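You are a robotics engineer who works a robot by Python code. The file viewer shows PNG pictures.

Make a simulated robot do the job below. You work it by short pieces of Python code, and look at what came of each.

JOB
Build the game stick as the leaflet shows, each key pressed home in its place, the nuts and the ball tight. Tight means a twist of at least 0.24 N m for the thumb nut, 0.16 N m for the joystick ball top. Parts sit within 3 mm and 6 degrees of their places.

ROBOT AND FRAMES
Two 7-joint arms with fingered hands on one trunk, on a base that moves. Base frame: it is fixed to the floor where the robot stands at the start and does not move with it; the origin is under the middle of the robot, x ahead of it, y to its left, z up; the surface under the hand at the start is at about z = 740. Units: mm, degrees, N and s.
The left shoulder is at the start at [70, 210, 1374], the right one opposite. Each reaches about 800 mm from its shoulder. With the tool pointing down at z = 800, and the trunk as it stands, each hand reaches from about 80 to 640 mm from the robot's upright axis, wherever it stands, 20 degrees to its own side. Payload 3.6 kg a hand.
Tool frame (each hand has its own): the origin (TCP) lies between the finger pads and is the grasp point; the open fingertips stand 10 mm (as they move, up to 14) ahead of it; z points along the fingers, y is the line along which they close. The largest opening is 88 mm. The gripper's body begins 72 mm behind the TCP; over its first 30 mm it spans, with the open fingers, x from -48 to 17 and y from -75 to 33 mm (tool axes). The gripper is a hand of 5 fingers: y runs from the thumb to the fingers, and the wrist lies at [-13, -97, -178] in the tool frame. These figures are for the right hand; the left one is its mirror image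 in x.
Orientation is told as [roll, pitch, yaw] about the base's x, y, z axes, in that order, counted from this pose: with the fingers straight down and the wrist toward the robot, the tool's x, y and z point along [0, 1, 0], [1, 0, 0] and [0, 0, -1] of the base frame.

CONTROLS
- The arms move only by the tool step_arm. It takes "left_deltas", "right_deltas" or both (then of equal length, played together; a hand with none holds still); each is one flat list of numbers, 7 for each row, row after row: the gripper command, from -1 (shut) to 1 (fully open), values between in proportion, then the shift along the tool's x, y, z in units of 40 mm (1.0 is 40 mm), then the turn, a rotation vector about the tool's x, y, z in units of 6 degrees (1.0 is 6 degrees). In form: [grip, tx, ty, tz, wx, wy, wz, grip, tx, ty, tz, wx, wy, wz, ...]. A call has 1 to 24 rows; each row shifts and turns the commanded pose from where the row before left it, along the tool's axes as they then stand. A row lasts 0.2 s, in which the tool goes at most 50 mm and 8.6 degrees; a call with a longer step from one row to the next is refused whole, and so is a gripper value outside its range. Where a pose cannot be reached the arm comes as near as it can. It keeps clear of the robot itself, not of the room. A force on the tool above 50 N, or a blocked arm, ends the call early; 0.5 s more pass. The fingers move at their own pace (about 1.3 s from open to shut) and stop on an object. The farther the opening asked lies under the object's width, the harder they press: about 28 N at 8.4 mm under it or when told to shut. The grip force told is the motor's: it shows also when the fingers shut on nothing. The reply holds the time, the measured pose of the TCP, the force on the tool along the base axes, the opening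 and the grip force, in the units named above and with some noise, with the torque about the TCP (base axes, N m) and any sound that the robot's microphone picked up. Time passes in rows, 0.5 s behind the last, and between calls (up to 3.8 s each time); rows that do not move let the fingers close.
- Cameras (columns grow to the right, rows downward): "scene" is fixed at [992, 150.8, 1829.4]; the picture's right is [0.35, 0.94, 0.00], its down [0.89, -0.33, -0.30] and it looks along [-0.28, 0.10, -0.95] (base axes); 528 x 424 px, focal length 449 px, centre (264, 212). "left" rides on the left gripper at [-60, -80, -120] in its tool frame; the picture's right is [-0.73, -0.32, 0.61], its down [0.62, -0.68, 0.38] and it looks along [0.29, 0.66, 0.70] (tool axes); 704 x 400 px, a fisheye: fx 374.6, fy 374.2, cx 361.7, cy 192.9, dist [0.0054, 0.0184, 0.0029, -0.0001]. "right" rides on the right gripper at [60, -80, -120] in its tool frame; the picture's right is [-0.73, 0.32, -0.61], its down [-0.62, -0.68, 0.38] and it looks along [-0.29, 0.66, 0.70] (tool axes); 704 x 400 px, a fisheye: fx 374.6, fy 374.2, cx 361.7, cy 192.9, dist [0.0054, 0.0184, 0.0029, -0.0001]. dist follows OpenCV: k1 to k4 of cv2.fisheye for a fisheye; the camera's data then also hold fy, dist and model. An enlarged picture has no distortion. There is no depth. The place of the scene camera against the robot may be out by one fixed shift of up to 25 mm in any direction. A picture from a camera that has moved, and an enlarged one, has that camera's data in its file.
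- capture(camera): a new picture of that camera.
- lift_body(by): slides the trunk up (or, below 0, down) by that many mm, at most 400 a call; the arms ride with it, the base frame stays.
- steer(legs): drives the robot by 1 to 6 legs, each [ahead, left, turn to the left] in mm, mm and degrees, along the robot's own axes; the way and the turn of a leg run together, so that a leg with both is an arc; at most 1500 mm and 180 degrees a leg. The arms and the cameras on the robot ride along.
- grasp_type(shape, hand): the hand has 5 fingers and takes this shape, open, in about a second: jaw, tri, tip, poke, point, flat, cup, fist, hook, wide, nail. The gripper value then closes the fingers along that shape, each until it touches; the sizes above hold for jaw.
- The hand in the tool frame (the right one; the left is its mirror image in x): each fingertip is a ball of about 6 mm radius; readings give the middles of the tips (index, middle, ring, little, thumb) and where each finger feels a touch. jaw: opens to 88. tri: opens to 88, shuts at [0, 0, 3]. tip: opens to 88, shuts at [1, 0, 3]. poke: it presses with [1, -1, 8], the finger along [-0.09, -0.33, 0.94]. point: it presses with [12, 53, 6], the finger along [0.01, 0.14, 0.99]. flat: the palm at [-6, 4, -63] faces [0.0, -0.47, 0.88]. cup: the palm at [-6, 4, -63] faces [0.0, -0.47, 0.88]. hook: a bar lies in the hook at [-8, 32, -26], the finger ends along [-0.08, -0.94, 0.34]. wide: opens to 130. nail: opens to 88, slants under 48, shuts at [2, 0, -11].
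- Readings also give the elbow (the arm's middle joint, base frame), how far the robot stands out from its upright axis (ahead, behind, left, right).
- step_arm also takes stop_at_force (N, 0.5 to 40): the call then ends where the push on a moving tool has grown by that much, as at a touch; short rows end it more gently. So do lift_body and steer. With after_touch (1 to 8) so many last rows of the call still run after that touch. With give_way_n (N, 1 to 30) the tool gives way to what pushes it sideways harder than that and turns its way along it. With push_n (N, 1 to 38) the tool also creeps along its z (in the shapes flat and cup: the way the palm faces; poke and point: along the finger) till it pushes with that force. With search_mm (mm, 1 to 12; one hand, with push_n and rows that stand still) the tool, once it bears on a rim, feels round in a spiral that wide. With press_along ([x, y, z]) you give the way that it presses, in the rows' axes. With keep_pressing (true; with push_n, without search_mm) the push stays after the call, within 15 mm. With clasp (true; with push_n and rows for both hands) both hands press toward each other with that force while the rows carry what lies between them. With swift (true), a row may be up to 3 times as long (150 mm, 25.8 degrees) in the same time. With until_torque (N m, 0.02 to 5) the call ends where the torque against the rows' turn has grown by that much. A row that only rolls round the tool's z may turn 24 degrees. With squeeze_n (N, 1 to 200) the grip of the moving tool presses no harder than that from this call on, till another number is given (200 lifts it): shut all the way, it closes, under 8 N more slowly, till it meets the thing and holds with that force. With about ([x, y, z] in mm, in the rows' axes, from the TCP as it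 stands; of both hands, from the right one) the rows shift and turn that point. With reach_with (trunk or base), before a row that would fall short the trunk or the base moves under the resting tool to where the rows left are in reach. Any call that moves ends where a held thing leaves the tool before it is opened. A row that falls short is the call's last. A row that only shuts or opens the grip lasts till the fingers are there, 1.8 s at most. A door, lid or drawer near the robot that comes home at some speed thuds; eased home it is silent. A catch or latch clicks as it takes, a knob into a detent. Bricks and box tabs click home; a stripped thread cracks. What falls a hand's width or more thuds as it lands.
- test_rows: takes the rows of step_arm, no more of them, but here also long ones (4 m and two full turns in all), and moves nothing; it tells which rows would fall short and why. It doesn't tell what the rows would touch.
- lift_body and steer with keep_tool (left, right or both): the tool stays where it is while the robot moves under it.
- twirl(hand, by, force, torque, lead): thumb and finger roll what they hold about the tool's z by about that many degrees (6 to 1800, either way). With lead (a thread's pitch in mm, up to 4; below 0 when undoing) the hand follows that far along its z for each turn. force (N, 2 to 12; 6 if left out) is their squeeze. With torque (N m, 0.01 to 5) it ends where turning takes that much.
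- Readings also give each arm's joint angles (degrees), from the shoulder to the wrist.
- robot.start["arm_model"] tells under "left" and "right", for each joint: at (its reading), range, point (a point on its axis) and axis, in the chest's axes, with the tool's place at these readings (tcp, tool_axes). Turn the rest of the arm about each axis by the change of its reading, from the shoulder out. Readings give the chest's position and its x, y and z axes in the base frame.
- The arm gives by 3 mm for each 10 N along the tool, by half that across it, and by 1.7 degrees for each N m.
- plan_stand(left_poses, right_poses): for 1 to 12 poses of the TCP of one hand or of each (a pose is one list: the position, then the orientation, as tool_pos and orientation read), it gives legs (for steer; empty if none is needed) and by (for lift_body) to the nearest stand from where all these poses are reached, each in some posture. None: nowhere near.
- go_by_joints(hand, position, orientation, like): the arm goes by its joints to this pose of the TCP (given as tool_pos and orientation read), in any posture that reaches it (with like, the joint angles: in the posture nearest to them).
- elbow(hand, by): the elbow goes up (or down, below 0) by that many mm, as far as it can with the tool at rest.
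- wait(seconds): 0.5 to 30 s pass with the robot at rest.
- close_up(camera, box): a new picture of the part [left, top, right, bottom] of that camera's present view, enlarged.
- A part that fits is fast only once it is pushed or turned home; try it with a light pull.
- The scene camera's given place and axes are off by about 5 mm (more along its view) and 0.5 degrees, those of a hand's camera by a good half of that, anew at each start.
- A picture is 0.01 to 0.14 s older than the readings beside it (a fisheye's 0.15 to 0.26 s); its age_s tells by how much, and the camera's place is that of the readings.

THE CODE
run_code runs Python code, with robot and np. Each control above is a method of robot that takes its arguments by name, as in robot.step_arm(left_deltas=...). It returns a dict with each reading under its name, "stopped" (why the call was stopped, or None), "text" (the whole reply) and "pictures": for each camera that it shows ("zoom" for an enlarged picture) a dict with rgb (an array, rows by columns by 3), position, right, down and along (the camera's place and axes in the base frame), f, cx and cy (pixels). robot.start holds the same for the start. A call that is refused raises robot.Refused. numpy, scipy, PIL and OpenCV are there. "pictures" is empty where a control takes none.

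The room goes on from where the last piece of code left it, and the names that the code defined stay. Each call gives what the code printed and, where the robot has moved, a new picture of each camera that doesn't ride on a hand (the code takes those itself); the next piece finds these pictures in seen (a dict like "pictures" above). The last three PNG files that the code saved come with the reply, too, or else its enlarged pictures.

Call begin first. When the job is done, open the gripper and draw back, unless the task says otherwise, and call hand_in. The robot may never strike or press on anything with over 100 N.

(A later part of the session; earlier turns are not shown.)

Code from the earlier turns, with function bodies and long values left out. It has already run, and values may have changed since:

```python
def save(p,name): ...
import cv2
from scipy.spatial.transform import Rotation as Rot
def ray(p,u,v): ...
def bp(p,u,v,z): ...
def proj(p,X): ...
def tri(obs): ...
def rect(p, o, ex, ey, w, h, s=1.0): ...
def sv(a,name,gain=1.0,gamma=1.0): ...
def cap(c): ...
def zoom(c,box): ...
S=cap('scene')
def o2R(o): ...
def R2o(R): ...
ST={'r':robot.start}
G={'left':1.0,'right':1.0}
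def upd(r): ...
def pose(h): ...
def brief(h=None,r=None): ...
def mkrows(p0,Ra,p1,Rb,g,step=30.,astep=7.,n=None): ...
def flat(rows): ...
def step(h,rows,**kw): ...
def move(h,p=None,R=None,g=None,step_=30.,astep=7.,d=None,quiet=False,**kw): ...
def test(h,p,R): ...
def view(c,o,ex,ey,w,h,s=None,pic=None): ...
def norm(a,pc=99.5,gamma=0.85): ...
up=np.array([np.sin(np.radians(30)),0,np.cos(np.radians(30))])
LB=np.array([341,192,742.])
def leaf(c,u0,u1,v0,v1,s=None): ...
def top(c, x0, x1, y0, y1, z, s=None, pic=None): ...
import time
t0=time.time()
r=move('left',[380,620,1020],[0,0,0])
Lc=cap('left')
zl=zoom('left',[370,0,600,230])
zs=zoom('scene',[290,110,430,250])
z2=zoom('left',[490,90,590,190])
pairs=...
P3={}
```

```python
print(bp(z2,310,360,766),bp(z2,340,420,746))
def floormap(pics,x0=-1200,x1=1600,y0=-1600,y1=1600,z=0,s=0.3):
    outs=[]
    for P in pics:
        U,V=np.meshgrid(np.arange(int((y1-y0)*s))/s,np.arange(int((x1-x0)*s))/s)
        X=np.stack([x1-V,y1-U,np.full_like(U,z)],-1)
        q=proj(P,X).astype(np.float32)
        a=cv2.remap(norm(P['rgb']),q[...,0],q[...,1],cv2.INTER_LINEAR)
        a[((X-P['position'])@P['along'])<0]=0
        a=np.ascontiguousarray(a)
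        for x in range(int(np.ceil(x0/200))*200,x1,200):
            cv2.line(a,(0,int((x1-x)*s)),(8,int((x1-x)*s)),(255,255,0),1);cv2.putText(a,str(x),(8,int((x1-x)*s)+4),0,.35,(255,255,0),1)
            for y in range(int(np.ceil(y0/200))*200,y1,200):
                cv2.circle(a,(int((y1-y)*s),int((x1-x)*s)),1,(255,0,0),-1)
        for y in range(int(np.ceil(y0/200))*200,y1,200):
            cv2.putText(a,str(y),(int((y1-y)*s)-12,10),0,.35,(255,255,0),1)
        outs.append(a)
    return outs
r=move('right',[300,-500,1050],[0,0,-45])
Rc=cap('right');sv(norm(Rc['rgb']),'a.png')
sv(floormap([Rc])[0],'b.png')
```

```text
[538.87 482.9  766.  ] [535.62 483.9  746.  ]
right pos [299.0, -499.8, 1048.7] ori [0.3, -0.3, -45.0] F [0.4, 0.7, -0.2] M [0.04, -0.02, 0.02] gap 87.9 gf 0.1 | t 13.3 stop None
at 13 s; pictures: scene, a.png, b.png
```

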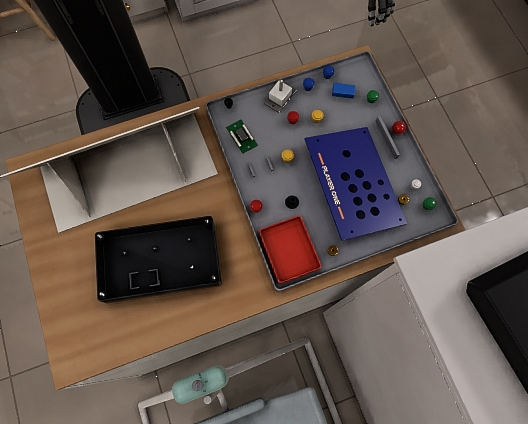

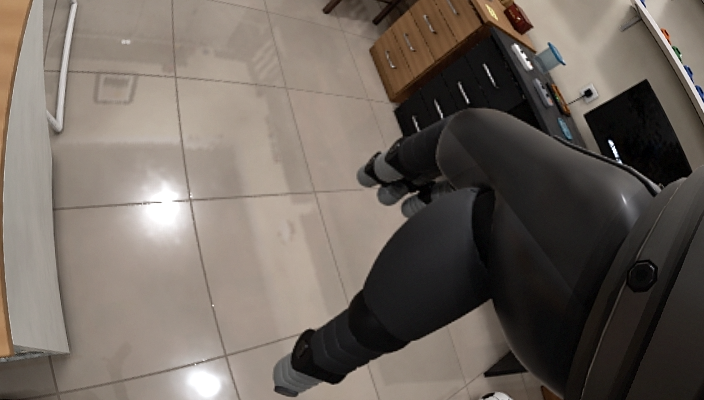

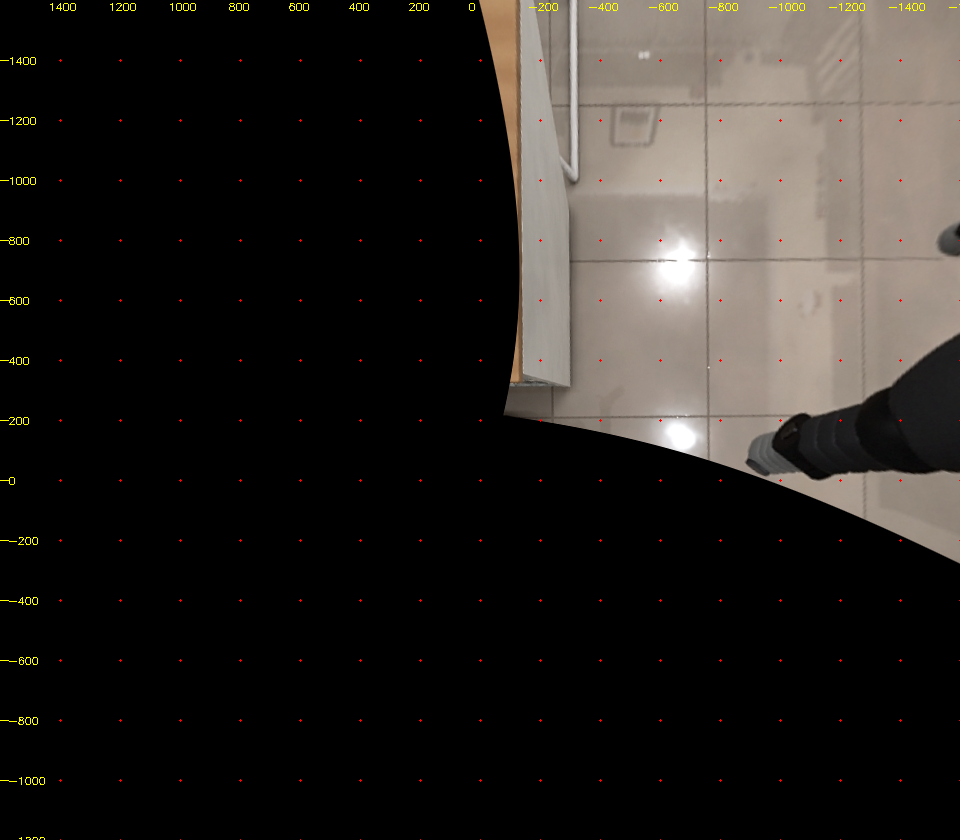

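```python
r=test('right',[250,-550,1050],[0,0,-130])
r=move('right',[250,-550,1050],[0,0,-130]);print(r['right_joint angles'])
Rc=cap('right');sv(norm(Rc['rgb']),'a.png')
sv(floormap([Rc],-1600,1000,-1800,800)[0],'b.png')
sv(floormap([Rc],-600,600,-600,600,z=200,s=.7)[0],'c.png')
```

```text
right hand would fall short: row 4, 5, 6, 7, 8 (row 4: joint 1, 6 at its end (1 is at the shoulder); short by 9.0 mm and 12.0 degrees; another posture of the arm reaches the last pose; with reach_with the robot looks for a place from which the rows are in reach)
right fingertips at the last pose, as now bent (base frame): [[226.0, -590.0, 1050.0], [214.0, -582.0, 1049.0], [203.0, -573.0, 1052.0], [195.0, -563.0, 1068.0], [285.0, -511.0, 1050.0]]
right pos [285.6, -517.8, 1049.7] ori [0.5, 0.1, -74.1] F [0.6, 0.6, -0.3] M [-0.01, 0.04, -0.03] gap 87.9 gf 0.1 | t 15.0 stop None
[-66.8, 64.1, 42.8, 127.8, 28.0, -80.4, 101.2]
at 15 s; pictures: scene, a.png, b.png, c.png
```

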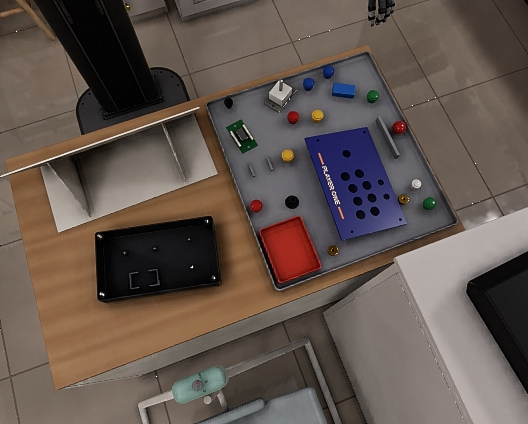

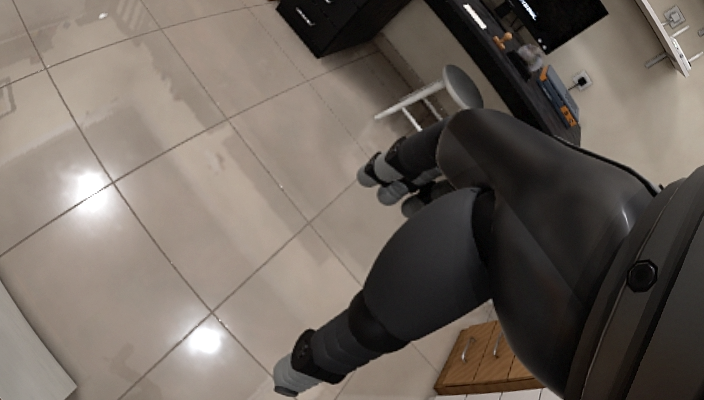

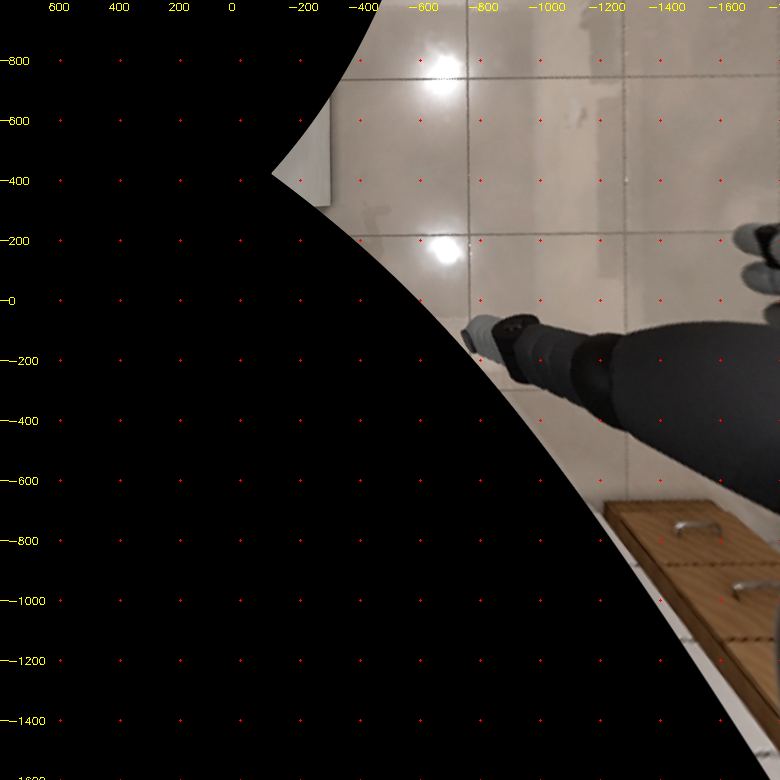

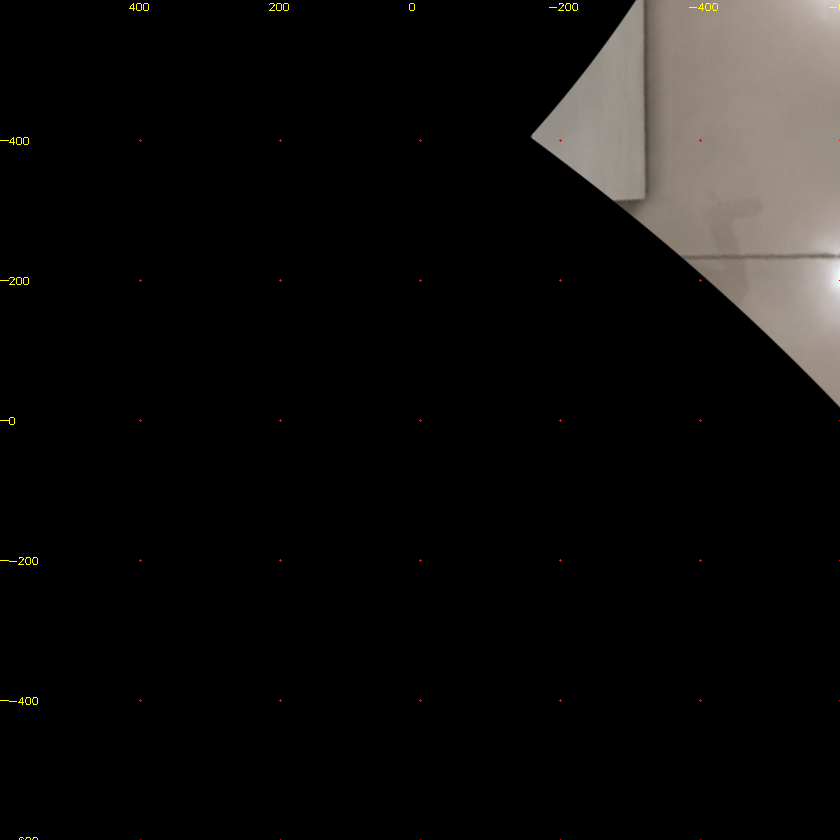

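```python
r=move('right',[330,-260,1050],[0,0,0])
S=cap('scene')
sv(floormap([S],-1000,1400,-800,1800,s=.35)[0],'a.png')
AM=robot.start['arm_model']
def fk(h,q):
    m=AM[h];T=np.eye(4);pts=[]
    for i in range(7):
        a=np.array(m['axis'][i],float);a/=np.linalg.norm(a);p=np.array(m['point'][i],float)
        pts.append(T[:3,:3]@p+T[:3,3])
        R=Rot.from_rotvec(a*np.radians(q[i]-m['at'][i])).as_matrix()
        Ti=np.eye(4);Ti[:3,:3]=R;Ti[:3,3]=p-R@p;T=T@Ti
    return T[:3,:3]@np.array(m['tcp'])+T[:3,3],T[:3,:3]@np.array(m['tool_axes']).T,np.array(pts)
for h in ['left','right']:
    p,R,pts=fk(h,ST['r'][h+'_joint angles']);print(p+ST['r']['chest position'],R2o(R),ST['r'][h+'_tool_pos'],pts[3]+ST['r']['chest position'],ST['r'][h+'_elbow'])
    print(np.linalg.norm(pts[3]-pts[1]),np.linalg.norm(pts[5]-pts[3]),R.T@(pts[5]-p),R.T@(pts[6]-p),R.T@np.array(AM[h]['axis'][6]))
```

```text
right pos [317.2, -354.1, 1047.9] ori [0.0, -0.1, -26.9] F [0.0, -0.3, 0.7] M [0.03, 0.0, -0.01] gap 87.9 gf 0.1 | t 17.1 stop None
[ 378.99  617.48 1022.44] [-0.03 -0.06 -0.02] [378.6, 616.3, 1021.5] [  74.72  519.86 1374.95] [72.6, 518.5, 1374.0]
308.1029144881737 292.70602982546706 [  12.68  -96.84 -177.88] [  12.63  -63.75 -133.97] [-0.  -0.6 -0.8]
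[ 316.21 -352.74 1047.16] [  0.1   -0.1  -26.96] [317.2, -354.1, 1047.9] [  -3.72 -494.44 1284.02] [-4.4, -494.7, 1284.5]
308.11714384698615 292.64361477841203 [ -12.55  -96.83 -177.89] [ -12.59  -63.77 -133.97] [0.27 0.54 0.8 ]
at 17 s; pictures: scene, a.png
```

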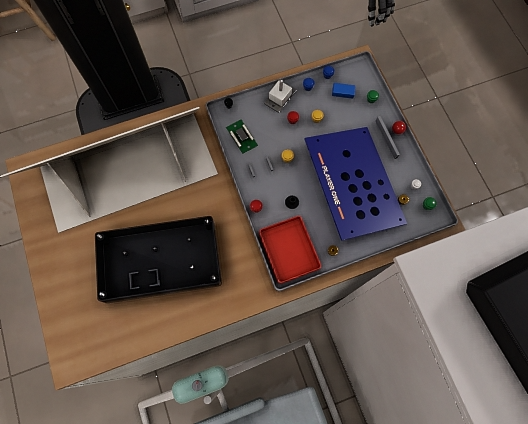

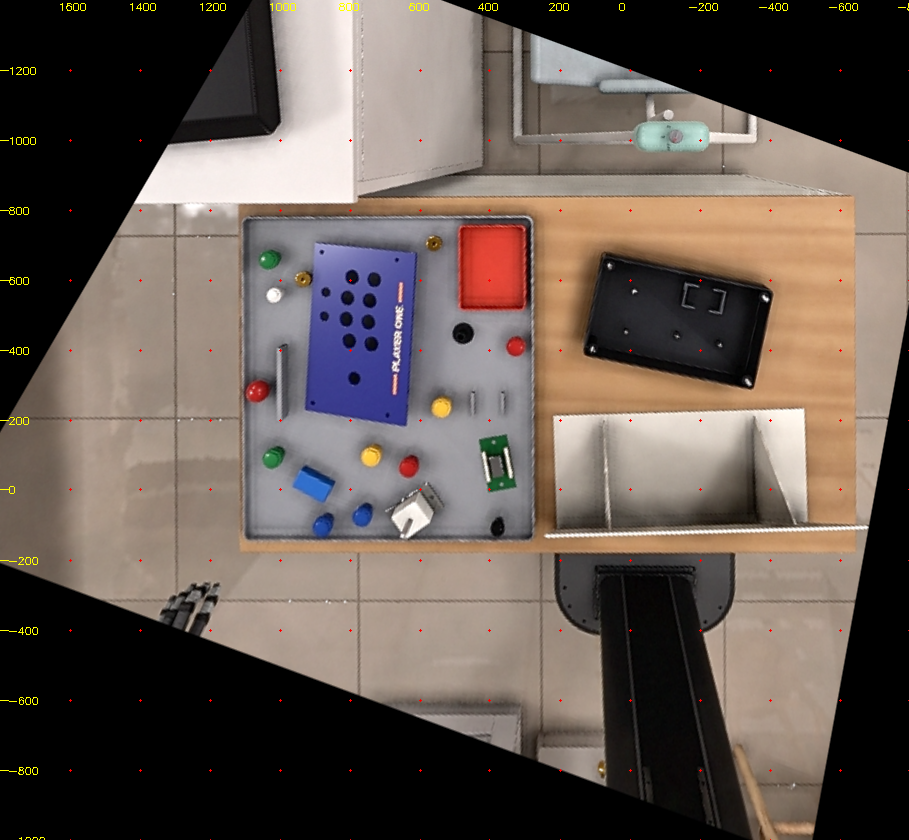

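```python
print(r['text'])
r=move('right',[330,-260,1050],[0,0,0]);print(r['text'])
```

```text
t: 17.1
left_tool_pos: [378.6, 616.3, 1021.5]
left_orientation: [0.0, 0.0, 0.0]
left_contact_force: [0.2, 0.2, -0.2]
left_moment: [0.02, 0.02, -0.01]
left_finger_gap: 87.6
left_gripper_force: 0.1
left_shape: jaw
left_fingertips: [[-5.2, 48.2, 2.3], [8.8, 50.5, 3.1], [23.0, 48.8, -0.2], [36.0, 47.3, -15.9], [-0.2, -50.0, 0.6]]
left_joint angles: [39.6, 95.2, -80.1, 78.7, 142.4, -20.7, -53.3]
left_elbow: [72.6, 518.5, 1374.0]
right_tool_pos: [317.2, -354.1, 1047.9]
right_orientation: [0.0, -0.1, -26.9]
right_contact_force: [0.0, -0.3, 0.7]
right_moment: [0.03, 0.0, -0.01]
right_finger_gap: 87.9
right_gripper_force: 0.1
right_shape: jaw
right_fingertips: [[5.1, 48.9, 3.2], [-9.3, 49.9, 2.9], [-23.2, 50.0, -0.4], [-35.9, 47.9, -15.6], [-0.1, -49.8, 0.6]]
right_joint angles: [-53.8, 66.7, 20.3, 144.1, 16.3, -70.8, 78.1]
right_elbow: [-4.4, -494.7, 1284.5]
right hand out of reach, approached as far as the arm can: row 8 (row 8: joint 4 at its end (1 is at the shoulder); short by 23.0 mm and 7.0 degrees)
right joints allow a turn about the tool's z of: [0.0, -280.0]
trunk travel left (down, up): [-910.0, 30.0]
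robot x, y, heading: [0.6, 1.7, -0.1]
stands out: [442.0, 267.0, 684.0, 573.0]
chest position: [1.8, 1.7, 1372.1]
chest axes: [[1.0, 0.0, -0.0007], [0.0, 1.0, -0.0006], [0.0007, 0.0006, 1.0]]
right pos [317.8, -349.3, 1046.3] ori [-0.1, 0.0, -25.9] F [0.1, -0.1, -0.5] M [0.04, 0.02, -0.03] gap 87.9 gf 0.1 | t 18.0 stop None
t: 18.0
left_tool_pos: [378.8, 616.3, 1021.5]
left_orientation: [0.0, 0.0, 0.0]
left_contact_force: [0.4, 0.3, -0.7]
left_moment: [0.01, 0.0, 0.02]
left_finger_gap: 87.6
left_gripper_force: 0.1
left_shape: jaw
left_fingertips: [[-5.2, 48.2, 2.3], [8.8, 50.5, 3.1], [23.0, 48.8, -0.2], [36.0, 47.3, -15.9], [-0.2, -50.0, 0.6]]
left_joint angles: [39.6, 95.2, -80.1, 78.7, 142.4, -20.7, -53.3]
left_elbow: [72.6, 518.5, 1374.0]
right_tool_pos: [317.8, -349.3, 1046.3]
right_orientation: [-0.1, 0.0, -25.9]
right_contact_force: [0.1, -0.1, -0.5]
right_moment: [0.04, 0.02, -0.03]
right_finger_gap: 87.9
right_gripper_force: 0.1
right_shape: jaw
right_fingertips: [[5.1, 48.9, 3.2], [-9.3, 49.9, 2.9], [-23.2, 50.0, -0.4], [-35.9, 47.9, -15.6], [-0.1, -49.8, 0.6]]
right_joint angles: [-52.9, 67.6, 19.0, 144.2, 16.1, -70.7, 78.3]
right_elbow: [-0.0, -499.9, 1282.7]
right hand out of reach, approached as far as the arm can: row 1 (row 1: joint 4 at its end (1 is at the shoulder); short by 21.0 mm and 5.0 degrees)
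right joints allow a turn about the tool's z of: [0.0, -280.0]
trunk travel left (down, up): [-910.0, 30.0]
robot x, y, heading: [0.6, 1.7, -0.1]
stands out: [443.0, 267.0, 684.0, 574.0]
chest position: [2.1, 1.7, 1372.1]
chest axes: [[1.0, 0.0, -0.0009], [0.0, 1.0, -0.0006], [0.0009, 0.0006, 1.0]]
at 18 s; pictures: scene
```

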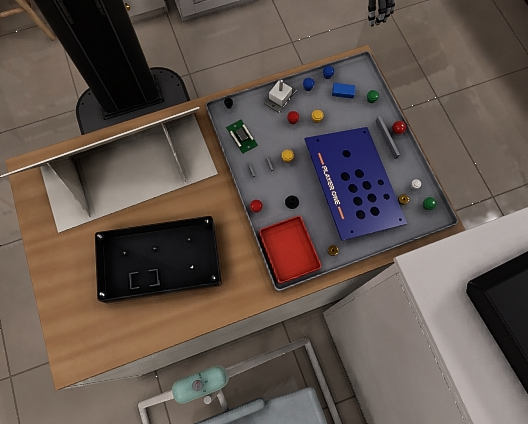

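```python
STD=set(robot.start.keys())
def extra(r=None):
    r=r or ST['r']
    for l in r['text'].split('\n'):
        k=l.split(':')[0]
        if k in STD or 'joints allow a turn' in l: continue
        print('  >>',l)
def brief(h=None,r=None):
    r=r or ST['r']
    for k in ([h] if h else ['left','right']):
        print(k,'pos',r[k+'_tool_pos'],'ori',r[k+'_orientation'],'F',r[k+'_contact_force'],'M',r[k+'_moment'],'gap',r[k+'_finger_gap'],'gf',r[k+'_gripper_force'],'q',[int(x) for x in r[k+'_joint angles']],'| t',r['t'])
    extra(r)
def short(r): return 'out of reach' in r['text']
def move(h,p=None,R=None,g=None,step_=30.,astep=7.,d=None,quiet=False,**kw):
    p0,Ra=pose(h)
    if p is None:p=p0
    if d is not None:p=np.array(p,float)+np.array(d,float)
    if R is None:R=Ra
    R=np.array(R,float)
    if R.ndim==1:R=o2R(R)
    if g is None:g=G[h]
    rows=mkrows(p0,Ra,p,R,g,step_,astep)
    for i in range(0,len(rows),24):
        r=step(h,rows[i:i+24],**kw)
        if r['stopped'] or short(r):break
    if not quiet or r['stopped'] or short(r):brief(h)
    return r
r=move('right',[330,-380,930],[0,0,-10])
r=move('right',[300,-300,880],[0,0,0])
Rc=cap('right');sv(norm(Rc['rgb']),'a.png')
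sv(floormap([Rc],-200,600,-600,400,z=187,s=.9)[0],'b.png')
```

```text
right pos [329.7, -379.7, 932.4] ori [-0.1, 0.0, -9.7] F [0.0, 0.4, 0.6] M [0.03, 0.01, -0.02] gap 87.9 gf 0.1 q [-42, 65, -1, 119, 9, -40, 64] | t 19.7
right pos [300.1, -299.1, 880.1] ori [0.3, 0.0, -0.3] F [-0.4, -0.3, 0.7] M [-0.04, -0.01, 0.0] gap 87.9 gf 0.0 q [-34, 53, -17, 118, -2, -39, 57] | t 21.2
at 21 s; pictures: scene, a.png, b.png
```

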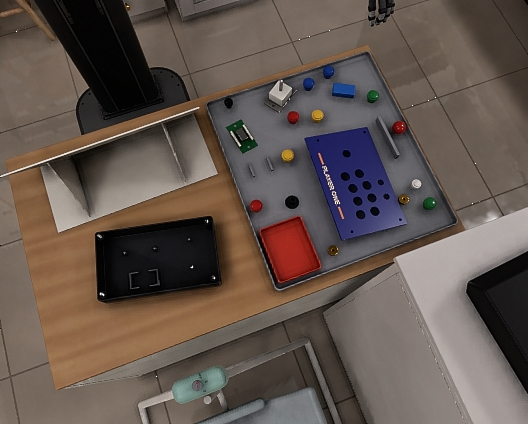

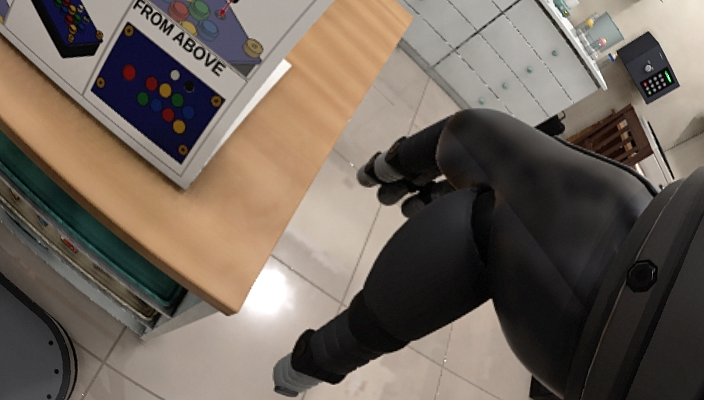

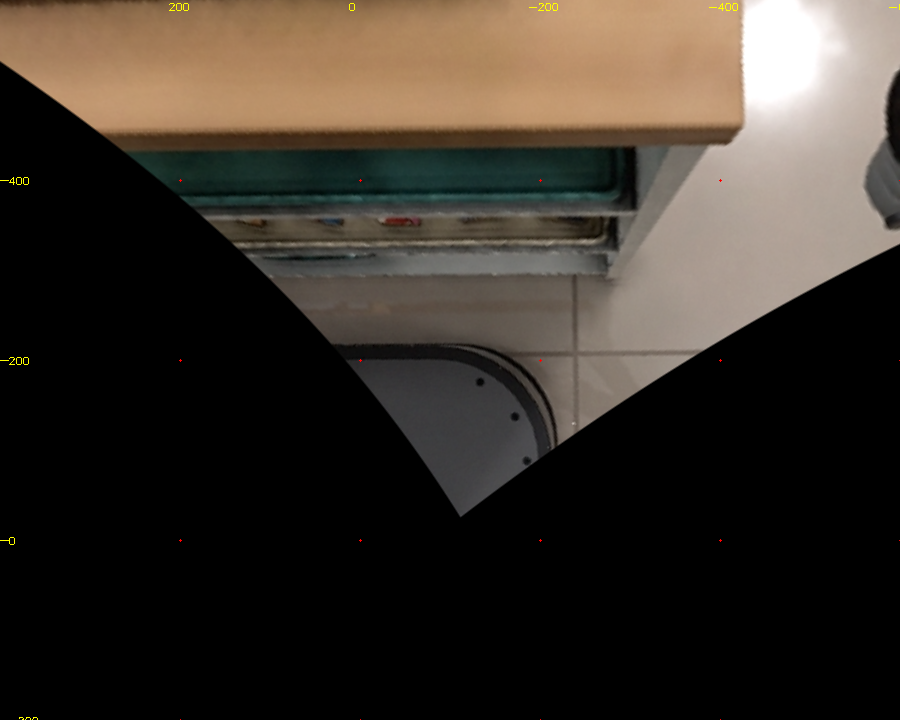

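```python
def base(): return np.array(ST['r']['robot x, y, heading'],float)
r=upd(robot.steer(legs=[[-140,0,0]]));brief();print(base())
r=move('left',[250,480,950],[0,0,10])
def look(c,X,half=60,pic=None):
    P=pic or cap(c);q=proj(P,X);H,W=P['rgb'].shape[:2]
    half=min(half,H/2-1)
    u=np.clip(q[0],half,W-half);v=np.clip(q[1],half,H-half)
    z=zoom(c,[u-half,v-half,u+half,v+half])
    z['cam']=c;z['q']=q;z['full']={k:v for k,v in P.items() if k!='rgb'}
    if c!='scene': z['tool']=pose(c)
    return z
LC=LB+np.array([0,-205,0])+up*130
CAL={'right':[],'left':[]}
r=move('right',[260,-150,930],[0,0,0])
z=look('right',LC,150);print({k:v for k,v in z.items() if k!='rgb'});sv(norm(z['rgb']),'a.png');CAL['right'].append(z)
P=z['full'];p,R=pose('right');print(R.T@(P['position']-p),R.T@P['right'],R.T@P['down'],R.T@P['along'])
```

```text
left pos [233.6, 616.1, 1023.0] ori [0.0, -0.1, -0.1] F [-0.6, -0.2, -0.3] M [0.01, -0.01, 0.02] gap 87.6 gf 0.0 q [39, 95, -80, 78, 142, -20, -53] | t 23.0
right pos [155.0, -299.4, 881.4] ori [0.3, -0.1, -0.4] F [-0.3, 0.0, 0.4] M [-0.03, 0.06, -0.02] gap 87.9 gf 0.1 q [-34, 53, -17, 118, -2, -39, 57] | t 23.0
[-145.1    0.2   -0.1]
left pos [251.7, 480.9, 950.1] ori [0.2, -0.1, 10.1] F [-1.0, -0.1, 0.4] M [0.0, -0.04, 0.01] gap 87.6 gf 0.1 q [26, 87, -73, 100, 18, -20, 79] | t 24.9
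right pos [259.8, -150.9, 930.1] ori [0.3, 0.1, 0.2] F [0.1, 0.2, -0.1] M [0.01, 0.01, -0.02] gap 87.9 gf 0.1 q [-3, 30, -33, 118, -2, -69, 44] | t 27.0
{'position': array([ 177.6,  -91.3, 1051.5]), 'right': array([ 0.33, -0.73,  0.6 ]), 'down': array([-0.68, -0.63, -0.38]), 'along': array([ 0.66, -0.29, -0.7 ]), 'f': 653.8, 'cx': 662.9, 'cy': 463.6, 'age_s': 0.208, 'cam': 'right', 'q': array([232.99,  29.92]), 'full': {'position': array([ 177.6,  -91.3, 1051.5]), 'right': array([ 0.33, -0.73,  0.6 ]), 'down': array([-0.68, -0.63, -0.38]), 'along': array([ 0.66, -0.29, -0.7 ]), 'f': 374.6, 'cx': 361.7, 'cy': 192.9, 'fy': 374.2, 'dist': array([ 0.01,  0.02,  0.  , -0.  ]), 'model': 'fisheye', 'age_s': 0.208}, 'tool': (array([ 259.8, -150.9,  930.1]), array([[-0.  ,  1.  , -0.  ],
       [ 1.  ,  0.  ,  0.01],
       [ 0.01, -0.  , -1.  ]]))}
[  60.52  -82.2  -120.94] [-0.72  0.32 -0.61] [-0.63 -0.68  0.38] [-0.29  0.66  0.69]
at 27 s; pictures: scene, a.png
```

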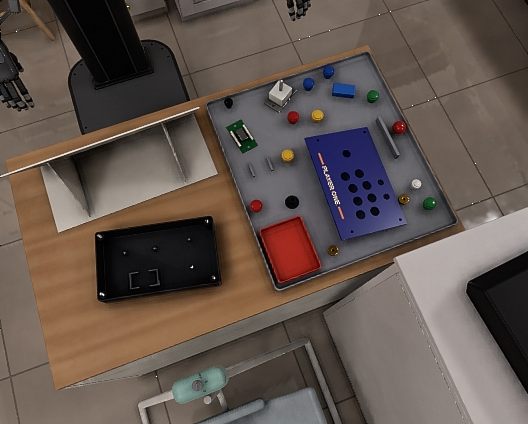

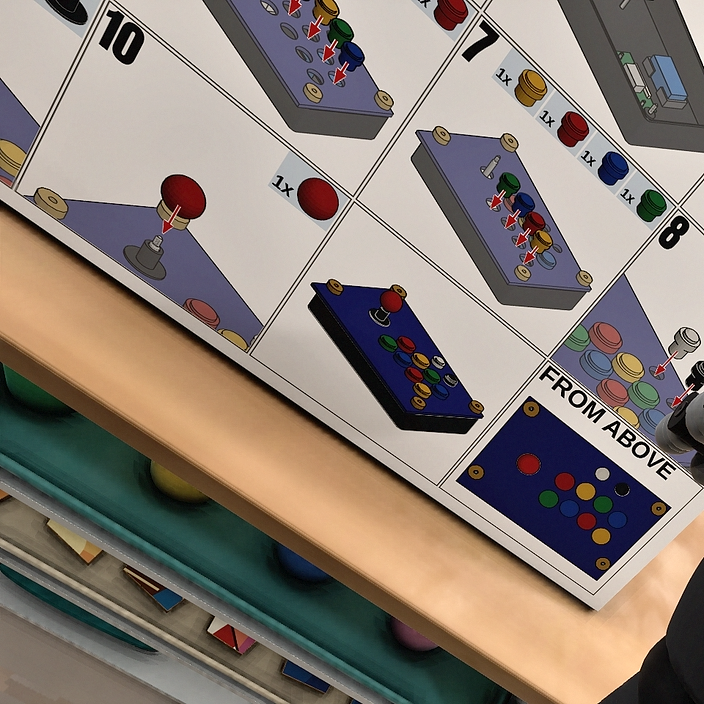

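```python
for i in range(5):
    r=robot.capture(camera='right');P=r['pictures']['right']
    if i==0:print(r.keys(),r['text'])
    p,R=pose('right');print(P['position'],R.T@(P['position']-p),np.round(R.T@P['along'],4).tolist())
    r=upd(robot.wait(seconds=0.5));print('   ',r['right_tool_pos'],r['right_orientation'],r['robot x, y, heading'],r['chest position'])
```

```text
dict_keys(['stopped', 'text', 'taken', 'pictures']) taken
[ 177.6  -91.3 1051.5] [  60.52  -82.2  -120.94] [-0.2912, 0.6576, 0.6948]
    [260.0, -150.7, 930.0] [0.3, 0.1, 0.1] [-145.0, 0.2, -0.1] [-141.9, 1.2, 1373.3]
[ 177.8  -91.1 1051.4] [  60.38  -82.31 -120.94] [-0.2899, 0.6581, 0.6949]
    [259.9, -150.8, 930.0] [0.3, 0.1, 0.1] [-145.0, 0.2, -0.1] [-142.0, 1.1, 1373.3]
[ 177.7  -91.2 1051.4] [  60.38  -82.31 -120.94] [-0.29, 0.658, 0.6949]
    [259.9, -150.8, 930.0] [0.3, 0.1, 0.1] [-145.0, 0.2, -0.1] [-142.0, 1.1, 1373.3]
[ 177.7  -91.3 1051.4] [  60.28  -82.31 -120.94] [-0.29, 0.658, 0.6949]
    [259.9, -150.8, 930.0] [0.3, 0.1, 0.1] [-145.0, 0.2, -0.1] [-142.0, 1.1, 1373.3]
[ 177.7  -91.3 1051.4] [  60.28  -82.31 -120.94] [-0.29, 0.658, 0.6949]
    [259.9, -150.8, 930.0] [0.3, 0.1, 0.1] [-145.0, 0.2, -0.1] [-142.0, 1.1, 1373.3]
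at 30 s; pictures: scene
```

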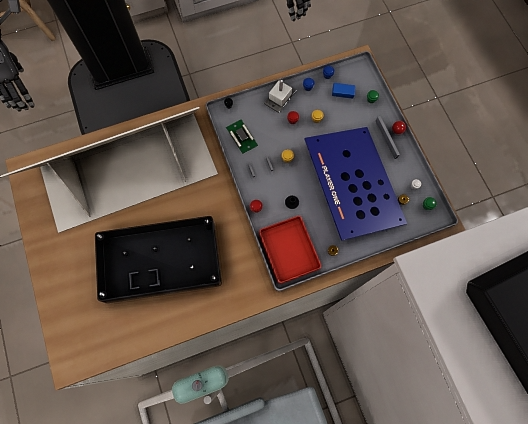

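```python
def calview(h,p,o):
    r=move(h,p,o,quiet=True)
    upd(robot.wait(seconds=0.5))
    box=[0,0,390,390] if h=='right' else [314,0,704,390]
    z=zoom(h,box);z['tool']=pose(h);z['cam']=h;CAL[h].append(z);return z
CAL={'right':[],'left':[]}
views=[([260,-150,930],[0,0,0]),([270,-130,980],[0,-25,0]),([270,-200,970],[0,-10,35]),([250,-200,930],[25,-20,30]),([250,-60,940],[-25,-25,-5]),([290,-60,930],[0,0,-25]),([290,-100,960],[20,-40,0]),([250,-150,960],[-20,-15,45]),([330,-120,940],[0,-15,10])]
for p,o in views: calview('right',p,o)
r=move('right',[200,-300,930],[0,0,0])
ims=[cv2.resize(norm(z['rgb']),(300,300)) for z in CAL['right']]
sv(np.vstack([np.hstack(ims[i:i+3]) for i in (0,3,6)]),'a.png')
```

```text
right pos [203.6, -298.8, 926.7] ori [0.4, -0.2, 0.5] F [-0.2, -0.4, 0.4] M [0.01, -0.01, -0.01] gap 87.9 gf 0.0 q [-11, 69, -37, 122, 3, -45, 71] | t 54.9
at 55 s; pictures: scene, a.png
```

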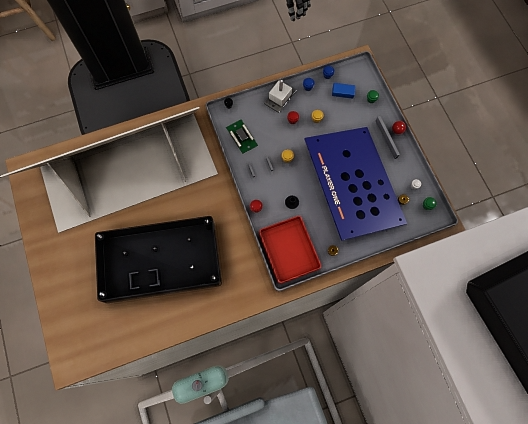

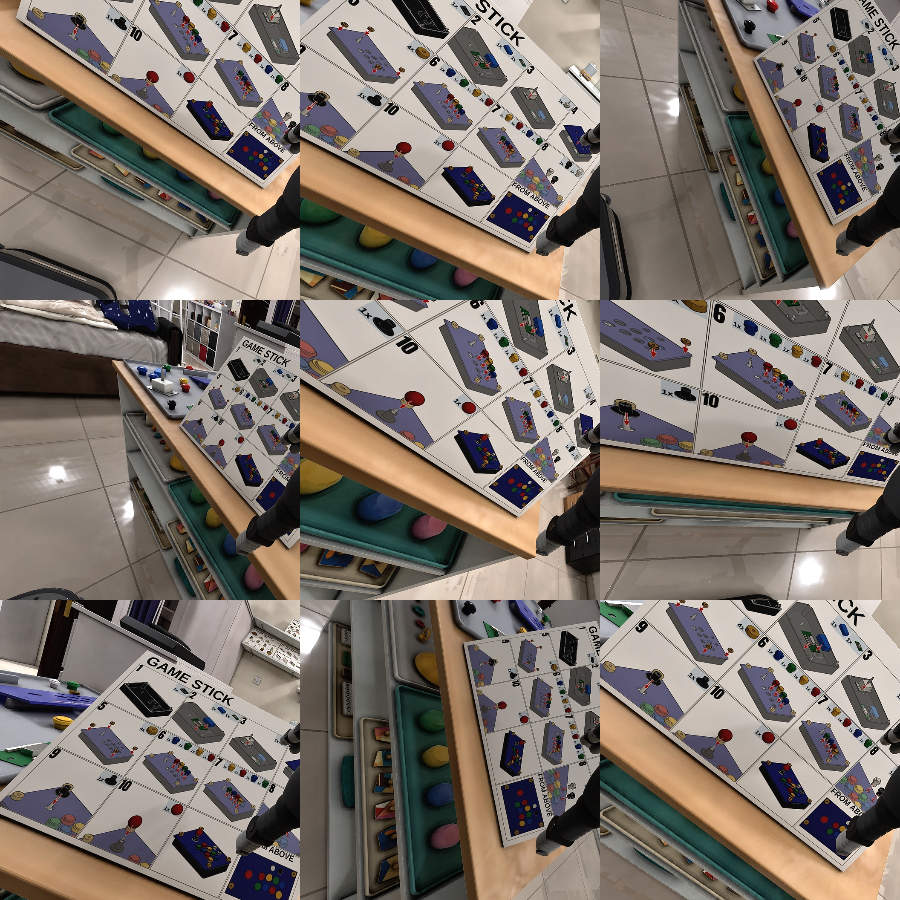

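```python
r=move('left',[230,300,940],[0,0,0])
for p,o in views: calview('left',[p[0],-p[1]-20,p[2]],[-o[0],o[1],-o[2]])
r=move('left',[200,300,930],[0,0,0])
sift=cv2.SIFT_create(3000)
o_=LB+up*300;SC=2.5
def feats(z):
    a=rect(z,o_,[0,-1,0],-up,410,300,SC)
    g=cv2.cvtColor(norm(a),cv2.COLOR_RGB2GRAY)
    return g
def tracks(zs,ref):
    gs=[feats(z) for z in zs]
    gref=gs[ref]
    kr,dr=sift.detectAndCompute(gref,cv2.erode((gref>3).astype(np.uint8),np.ones((9,9))))
    obs=[]
    pts=cv2.goodFeaturesToTrack(gref,400,0.03,14,mask=cv2.erode((gref>25).astype(np.uint8)|cv2.dilate((gref>120).astype(np.uint8),np.ones((15,15))),np.ones((9,9))))
    for i,(z,g) in enumerate(zip(zs,gs)):
        k,d=sift.detectAndCompute(g,None)
        m=cv2.BFMatcher().knnMatch(dr,d,k=2)
        m=[a for a,b in m if a.distance<.8*b.distance and np.linalg.norm(np.array(kr[a.queryIdx].pt)-k[a.trainIdx].pt)<60]
        H,inl=cv2.findHomography(np.float32([kr[a.queryIdx].pt for a in m]),np.float32([k[a.trainIdx].pt for a in m]),cv2.RANSAC,2.0)
        gw=cv2.warpPerspective(g,H,g.shape[::-1],flags=cv2.WARP_INVERSE_MAP|cv2.INTER_CUBIC)
        n=0
        for j,pt in enumerate(pts[:,0]):
            x,y=int(pt[0]),int(pt[1]);w=14
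            if min(x,y)<w+4 or x>g.shape[1]-w-5 or y>g.shape[0]-w-5:continue
            A=gref[y-w:y+w+1,x-w:x+w+1];B=gw[y-w-3:y+w+4,x-w-3:x+w+4]
            if (B==0).mean()>.05:continue
            c=cv2.matchTemplate(B,A,cv2.TM_CCOEFF_NORMED);iy,ix=np.unravel_index(c.argmax(),c.shape)
            if c.max()<.88 or ix in(0,6) or iy in(0,6):continue
            dx=ix-3+.5*(c[iy,ix-1]-c[iy,ix+1])/(c[iy,ix-1]-2*c[iy,ix]+c[iy,ix+1]);dy=iy-3+.5*(c[iy-1,ix]-c[iy+1,ix])/(c[iy-1,ix]-2*c[iy,ix]+c[iy+1,ix])
            q=H@np.array([x+dx,y+dy,1]);q=q[:2]/q[2]
            X=o_+np.array([0,-1,0])*q[0]/SC-up*q[1]/SC
            obs.append((i,j,*proj(z,X)));n+=1
        print(i,inl.sum(),n,end=' | ')
    return np.array(obs)
ZS=CAL['right']+CAL['left']
OB=tracks(ZS,1)
```

```text
left pos [231.4, 300.6, 942.0] ori [-0.2, 0.3, 0.0] F [-0.1, 0.3, -0.4] M [-0.03, 0.01, -0.01] gap 87.6 gf 0.0 q [23, 75, -72, 121, 5, -45, 81] | t 57.0
left pos [199.6, 299.1, 928.1] ori [-0.2, -0.3, 0.1] F [-0.1, -0.2, -0.6] M [-0.02, -0.02, 0.01] gap 87.6 gf 0.1 q [-13, 69, -36, 123, 1, -45, 73] | t 83.3
0 188 176 | 1 1248 297 | 2 161 193 | 3 109 133 | 4 225 258 | 5 153 179 | 6 219 228 | 7 123 156 | 8 193 237 | 9 96 142 | 10 192 309 | 11 136 204 | 12 89 120 | 13 133 205 | 14 90 182 | 15 177 297 | 16 108 182 | 17 158 264 |
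at 83 s; pictures: scene, 128_zoom.png, 131_zoom.png, 134_zoom.png
```

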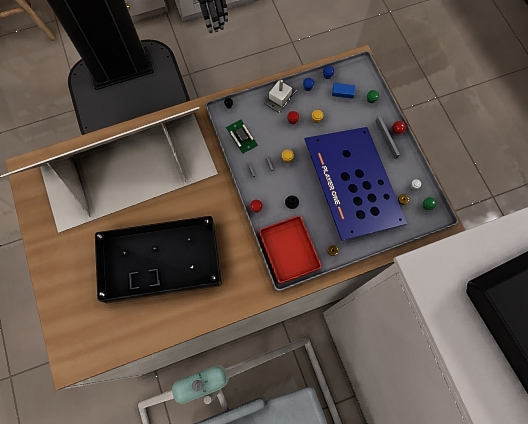

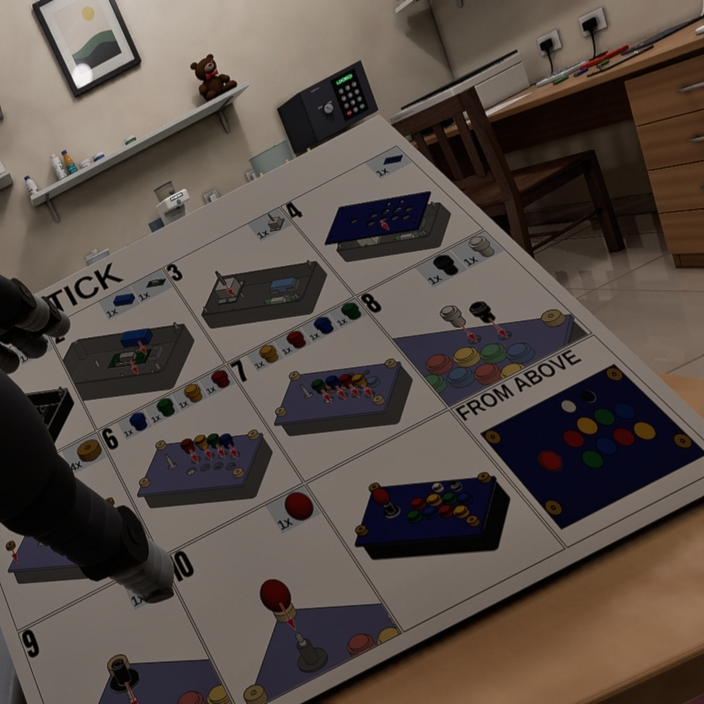

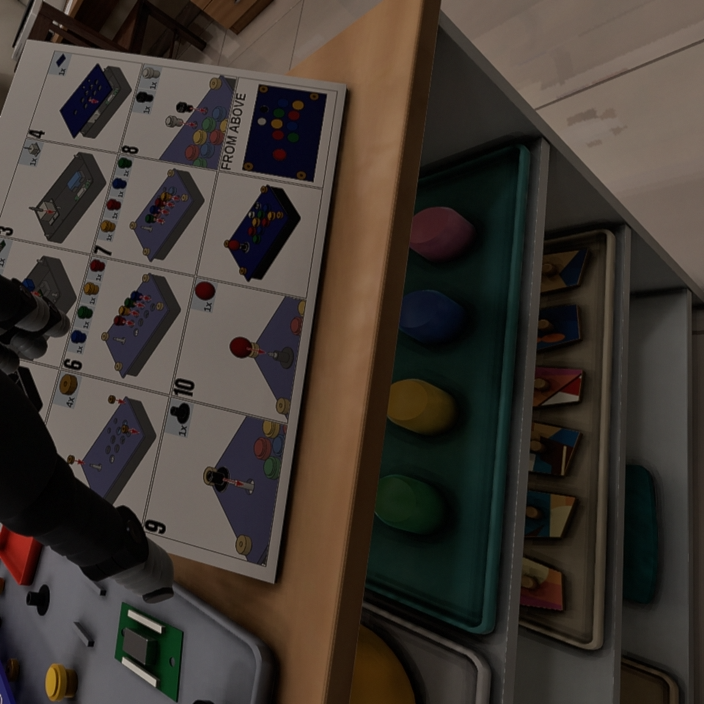

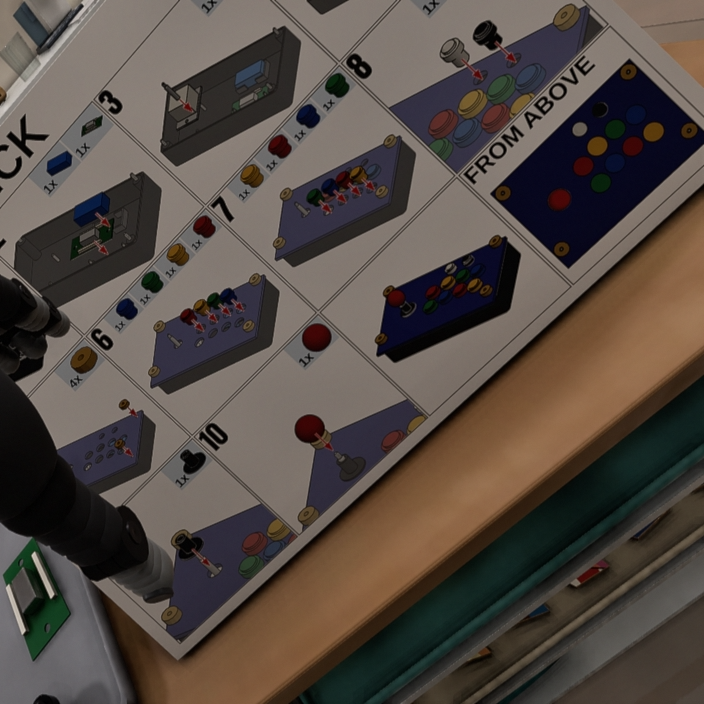

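```python
from scipy.optimize import least_squares
def camR(p): return np.array([p['right'],p['down'],p['along']]).T
def fixcam(p,c):
    # c: 3 shift (camera axes), 3 rotvec deg (camera axes), focal scale
    q=dict(p);R=camR(p);q['position']=p['position']+R@c[:3]
    R2=R@Rot.from_rotvec(np.radians(c[3:6])).as_matrix()
    q['right'],q['down'],q['along']=R2.T
    return q
I=OB[:,0].astype(int);J=OB[:,1].astype(int)
cnt=np.bincount(J);keep=cnt[J]>=5;I=I[keep];J=J[keep];UV=OB[keep,2:]
ju,J=np.unique(J,return_inverse=True)
def resid(x,perview=None,ret=False):
    O=np.zeros((len(I),3));D=np.zeros((len(I),3))
    for i,z in enumerate(ZS):
        c=x[:6] if z['cam']=='right' else x[6:12]
        if perview is not None:c=c+perview[i]
        q=fixcam(z,c);m=I==i
        O[m]=q['position'];D[m]=ray(q,UV[m,0],UV[m,1])
    M=np.eye(3)-D[:,:,None]*D[:,None,:]
    A=np.zeros((len(ju),3,3));b=np.zeros((len(ju),3))
    np.add.at(A,J,M);np.add.at(b,J,np.einsum('nij,nj->ni',M,O))
    X=np.linalg.solve(A,b[...,None])[...,0]
    e=np.einsum('nij,nj->ni',M,X[J]-O)
    if ret:return e,X
    return e.ravel()
print('before',np.sqrt((resid(np.zeros(12))**2).mean()*3))
s=least_squares(resid,np.zeros(12),loss='soft_l1',f_scale=.3)
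e,X=resid(s.x,ret=True);print('after',np.sqrt((e**2).mean()*3),s.x)
for i in range(18):print(i,e[I==i].mean(0),np.sqrt((e[I==i]**2).sum(1).mean()).round(2))
HE={'right':s.x[:6],'left':s.x[6:12]}
for h in HE:
    z=CAL[h][0];q=fixcam(z,HE[h]);p,R=z['tool']
    print(h,'given',R.T@(z['position']-p),'fit',R.T@(q['position']-p),np.round(R.T@camR(q),4).T.tolist())
```

```text
before 4.530563553948777
after 0.9196031052238192 [ 2.88  4.02  3.28  0.34  0.37  0.21 -1.04  1.42  2.95 -0.44  0.19 -0.03]
0 [0.54 0.26 0.54] 0.9
1 [-0.22  0.49 -0.2 ] 0.66
2 [ 0.55 -0.13  0.63] 0.93
3 [ 0.35 -0.1   0.48] 0.71
4 [-0.04 -0.21 -0.25] 0.6
5 [ 0.72 -0.22  0.43] 1.11
6 [ 0.26 -0.35  0.15] 0.59
7 [-0.31 -0.64 -1.12] 1.38
8 [-0.33 -0.26 -0.51] 0.72
9 [ 0.08 -0.08  0.21] 0.36
10 [0.58 0.97 0.31] 1.25
11 [-0.37  0.38 -0.94] 1.16
12 [ 0.1  -0.26  0.76] 0.91
13 [-0.14  0.93  0.5 ] 1.17
14 [ 0.13 -0.05  0.12] 0.28
15 [-0.1  -0.04  0.05] 0.42
16 [-0.59 -0.75 -0.1 ] 1.04
17 [-0.85 -0.59 -0.47] 1.27
right given [  60.65  -80.37 -118.36] fit [  55.1   -80.03 -116.3 ] [[-0.7254, 0.3171, -0.6111], [-0.6232, -0.6794, 0.3874], [-0.2924, 0.6618, 0.6904]]
left given [ -61.28  -79.08 -119.49] fit [ -58.78  -77.78 -117.52] [[-0.7269, -0.3263, 0.6044], [0.6214, -0.6871, 0.3765], [0.2924, 0.6492, 0.7022]]
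at 83 s; pictures: none, as the robot has not moved
```

```python
for z in ZS:
    p,R=z['tool'];print(z['cam'],p,R.T@(z['position']-p),np.degrees(Rot.from_matrix(R.T@camR(z)@(CAL[z['cam']][0]['tool'][1].T@camR(CAL[z['cam']][0])).T).as_rotvec()))
NOM={}
for h in CAL:
    NOM[h]=(np.mean([z['tool'][1].T@(z['position']-z['tool'][0]) for z in CAL[h]],0),Rot.from_matrix([z['tool'][1].T@camR(z) for z in CAL[h]]).mean().as_matrix())
def fromtool(z):
    q=dict(z);p,R=z['tool'];t,Rc_=NOM[z['cam']]
    q['position']=p+R@t;q['right'],q['down'],q['along']=(R@Rc_).T;return q
ZS0=ZS;ZS=[fromtool(z) for z in ZS0]
s2=least_squares(resid,np.zeros(12),loss='soft_l1',f_scale=.3)
e,X=resid(s2.x,ret=True);print('after',np.sqrt((e**2).mean()*3),s2.x)
for i in range(18):print(i,e[I==i].mean(0),np.sqrt((e[I==i]**2).sum(1).mean()).round(2))
for k,h in enumerate(['right','left']):
    z=ZS[9*k];q=fixcam(z,s2.x[6*k:6*k+6]);p,R=z['tool']
    print(h,'given',R.T@(z['position']-p),'fit',R.T@(q['position']-p),np.round(R.T@camR(q),4).T.tolist())
```

```text
right [ 258.7 -149.4  931.8] [  60.65  -80.37 -118.36] [-0. -0.  0.]
right [ 271.8 -129.1  979. ] [  59.89  -79.83 -120.14] [-0.1   0.06 -0.  ]
right [ 267.7 -200.6  970.9] [  61.51  -79.27 -118.57] [-0.14  0.11 -0.01]
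right [ 251.2 -199.1  929.1] [  60.18  -79.98 -118.31] [-0.05  0.02  0.03]
right [250.5 -57.1 939. ] [  60.17  -80.3  -120.4 ] [-0.09  0.05  0.11]
right [289.6 -62.7 929.7] [  60.17  -81.5  -120.39] [-0.09  0.05 -0.04]
right [ 289.9 -101.2  959.8] [  61.85  -80.44 -121.29] [-0.12  0.1  -0.04]
right [ 251.1 -150.5  960.8] [  60.12  -79.38 -121.32] [-0.02  0.07 -0.13]
right [ 328.4 -120.1  941.8] [  60.84  -78.25 -120.57] [-0.16  0.05  0.01]
left [258.9 130.9 929.3] [ -61.28  -79.08 -119.49] [ 0. -0.  0.]
left [269.4 108.4 979.4] [ -61.44  -81.1  -119.88] [-0.17  0.05 -0.  ]
left [271.4 182.5 969.6] [ -60.57  -79.67 -120.71] [-0.15 -0.03 -0.02]
left [249.7 177.1 929. ] [ -59.15  -78.66 -118.95] [-0.02 -0.04 -0.05]
left [249.2  39.3 941.8] [ -61.27  -80.55 -119.  ] [-0.2  -0.05  0.13]
left [291.9  40.7 928.6] [ -59.25  -81.57 -120.7 ] [-0.16 -0.   -0.01]
left [288.7  81.1 961.4] [ -59.3   -78.99 -117.77] [-0.13 -0.05 -0.01]
left [250.8 130.6 960.1] [ -60.28  -79.96 -119.12] [-0.13 -0.03 -0.03]
left [328.5 100.  941.5] [ -59.97  -78.82 -119.49] [-0.12 -0.08 -0.12]
after 0.7073351299951481 [ 3.83  1.04  5.08 -0.11  0.26  0.17 -0.09  0.83  2.49 -0.32 -0.02  0.1 ]
0 [-0.57  0.29 -0.69] 1.0
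1 [-0.19 -0.06 -0.26] 0.38
2 [0.02 0.87 0.82] 1.25
3 [ 0.39 -0.57 -0.2 ] 0.74
4 [-0.36 -0.89 -0.04] 1.03
5 [0.02 0.18 0.01] 0.27
6 [0.03 0.54 0.43] 0.73
7 [-0.07 -0.41 -0.25] 0.61
8 [ 0.64 -0.22  0.69] 1.0
9 [ 0.11 -0.63  0.28] 0.76
10 [ 0.04 -0.03 -0.05] 0.3
11 [-0.    0.11 -0.05] 0.28
12 [ 0.22  0.42 -0.4 ] 0.71
13 [ 0.02 -0.29 -0.22] 0.43
14 [-0.33  0.39 -0.03] 0.71
15 [ 0.2   0.42 -0.27] 0.74
16 [-0.2  -0.06 -0.28] 0.4
17 [ 0.09 -0.14  0.24] 0.5
right given [  60.6   -79.92 -119.93] fit [  55.69  -76.06 -118.32] [[-0.726, 0.318, -0.6097], [-0.6211, -0.6837, 0.3831], [-0.2951, 0.6569, 0.6939]]
left given [ -60.28  -79.82 -119.46] fit [ -58.98  -78.72 -117.46] [[-0.7248, -0.324, 0.608], [0.6233, -0.6844, 0.3783], [0.2936, 0.6532, 0.698]]
at 83 s; pictures: none, as the robot has not moved
```

```python
for h in CAL:
    sx=1 if h=='right' else -1
    NOM[h]=(np.array([60.*sx,-80,-120]),NOM[h][1])
def avgcam(z,w=0.5):
    a=fromtool(z);q=dict(z);q['position']=w*a['position']+(1-w)*z['position']
    R=Rot.from_matrix([camR(a),camR(z)]).mean(weights=[w+1e-9,1-w+1e-9]).as_matrix();q['right'],q['down'],q['along']=R.T;return q
for w in (0.3,0.5,0.7):
    ZS=[avgcam(z,w) for z in ZS0]
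    s2=least_squares(resid,np.zeros(12),loss='soft_l1',f_scale=.3)
    e,X=resid(s2.x,ret=True);print(w,'after',np.sqrt((e**2).mean()*3),s2.x)
ZS=[avgcam(z,.5) for z in ZS0]
def f2(x):
    pv=x[12:].reshape(18,6)
    return np.concatenate([resid(x[:12],pv)/0.3,(pv[:,:3]/.6).ravel(),(pv[:,3:]/.05).ravel(),x[[0,1,2,6,7,8]]/3.0])
s3=least_squares(f2,np.r_[s2.x,np.zeros(108)],loss='soft_l1',f_scale=2.0,max_nfev=15)
pv=s3.x[12:].reshape(18,6);e,X=resid(s3.x[:12],pv,ret=True);print(np.sqrt((e**2).mean()*3),s3.x[:12],pv.std(0))
C=np.linalg.inv(s3.jac.T@s3.jac);print(np.sqrt(np.diag(C))[:12])
HE={'right':s3.x[:6],'left':s3.x[6:12]}
for h in HE: print(h,NOM[h][0]+NOM[h][1]@HE[h][:3])
```

```text
0.3 after 0.6634996361876799 [ 3.05  2.84  3.83  0.18  0.34  0.2  -0.58  1.16  2.86 -0.41  0.1   0.02]
0.5 after 0.5611221376810108 [ 3.16  1.89  4.31  0.05  0.31  0.18 -0.22  1.04  2.89 -0.39  0.04  0.05]
0.7 after 0.5528890422668348 [ 3.25  1.17  4.71 -0.04  0.28  0.17  0.09  0.84  2.96 -0.37  0.01  0.08]
0.0883540436654204 [ 3.04  1.05  4.6  -0.07  0.21  0.16 -0.23  1.7   2.93 -0.35  0.09  0.04] [0.37 0.35 0.43 0.03 0.02 0.04]
[0.5  0.48 0.6  0.05 0.04 0.04 0.5  0.47 0.61 0.04 0.04 0.04]
right [  55.8   -76.71 -118.25]
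left [ -57.92  -79.16 -117.45]
at 83 s; pictures: none, as the robot has not moved
```

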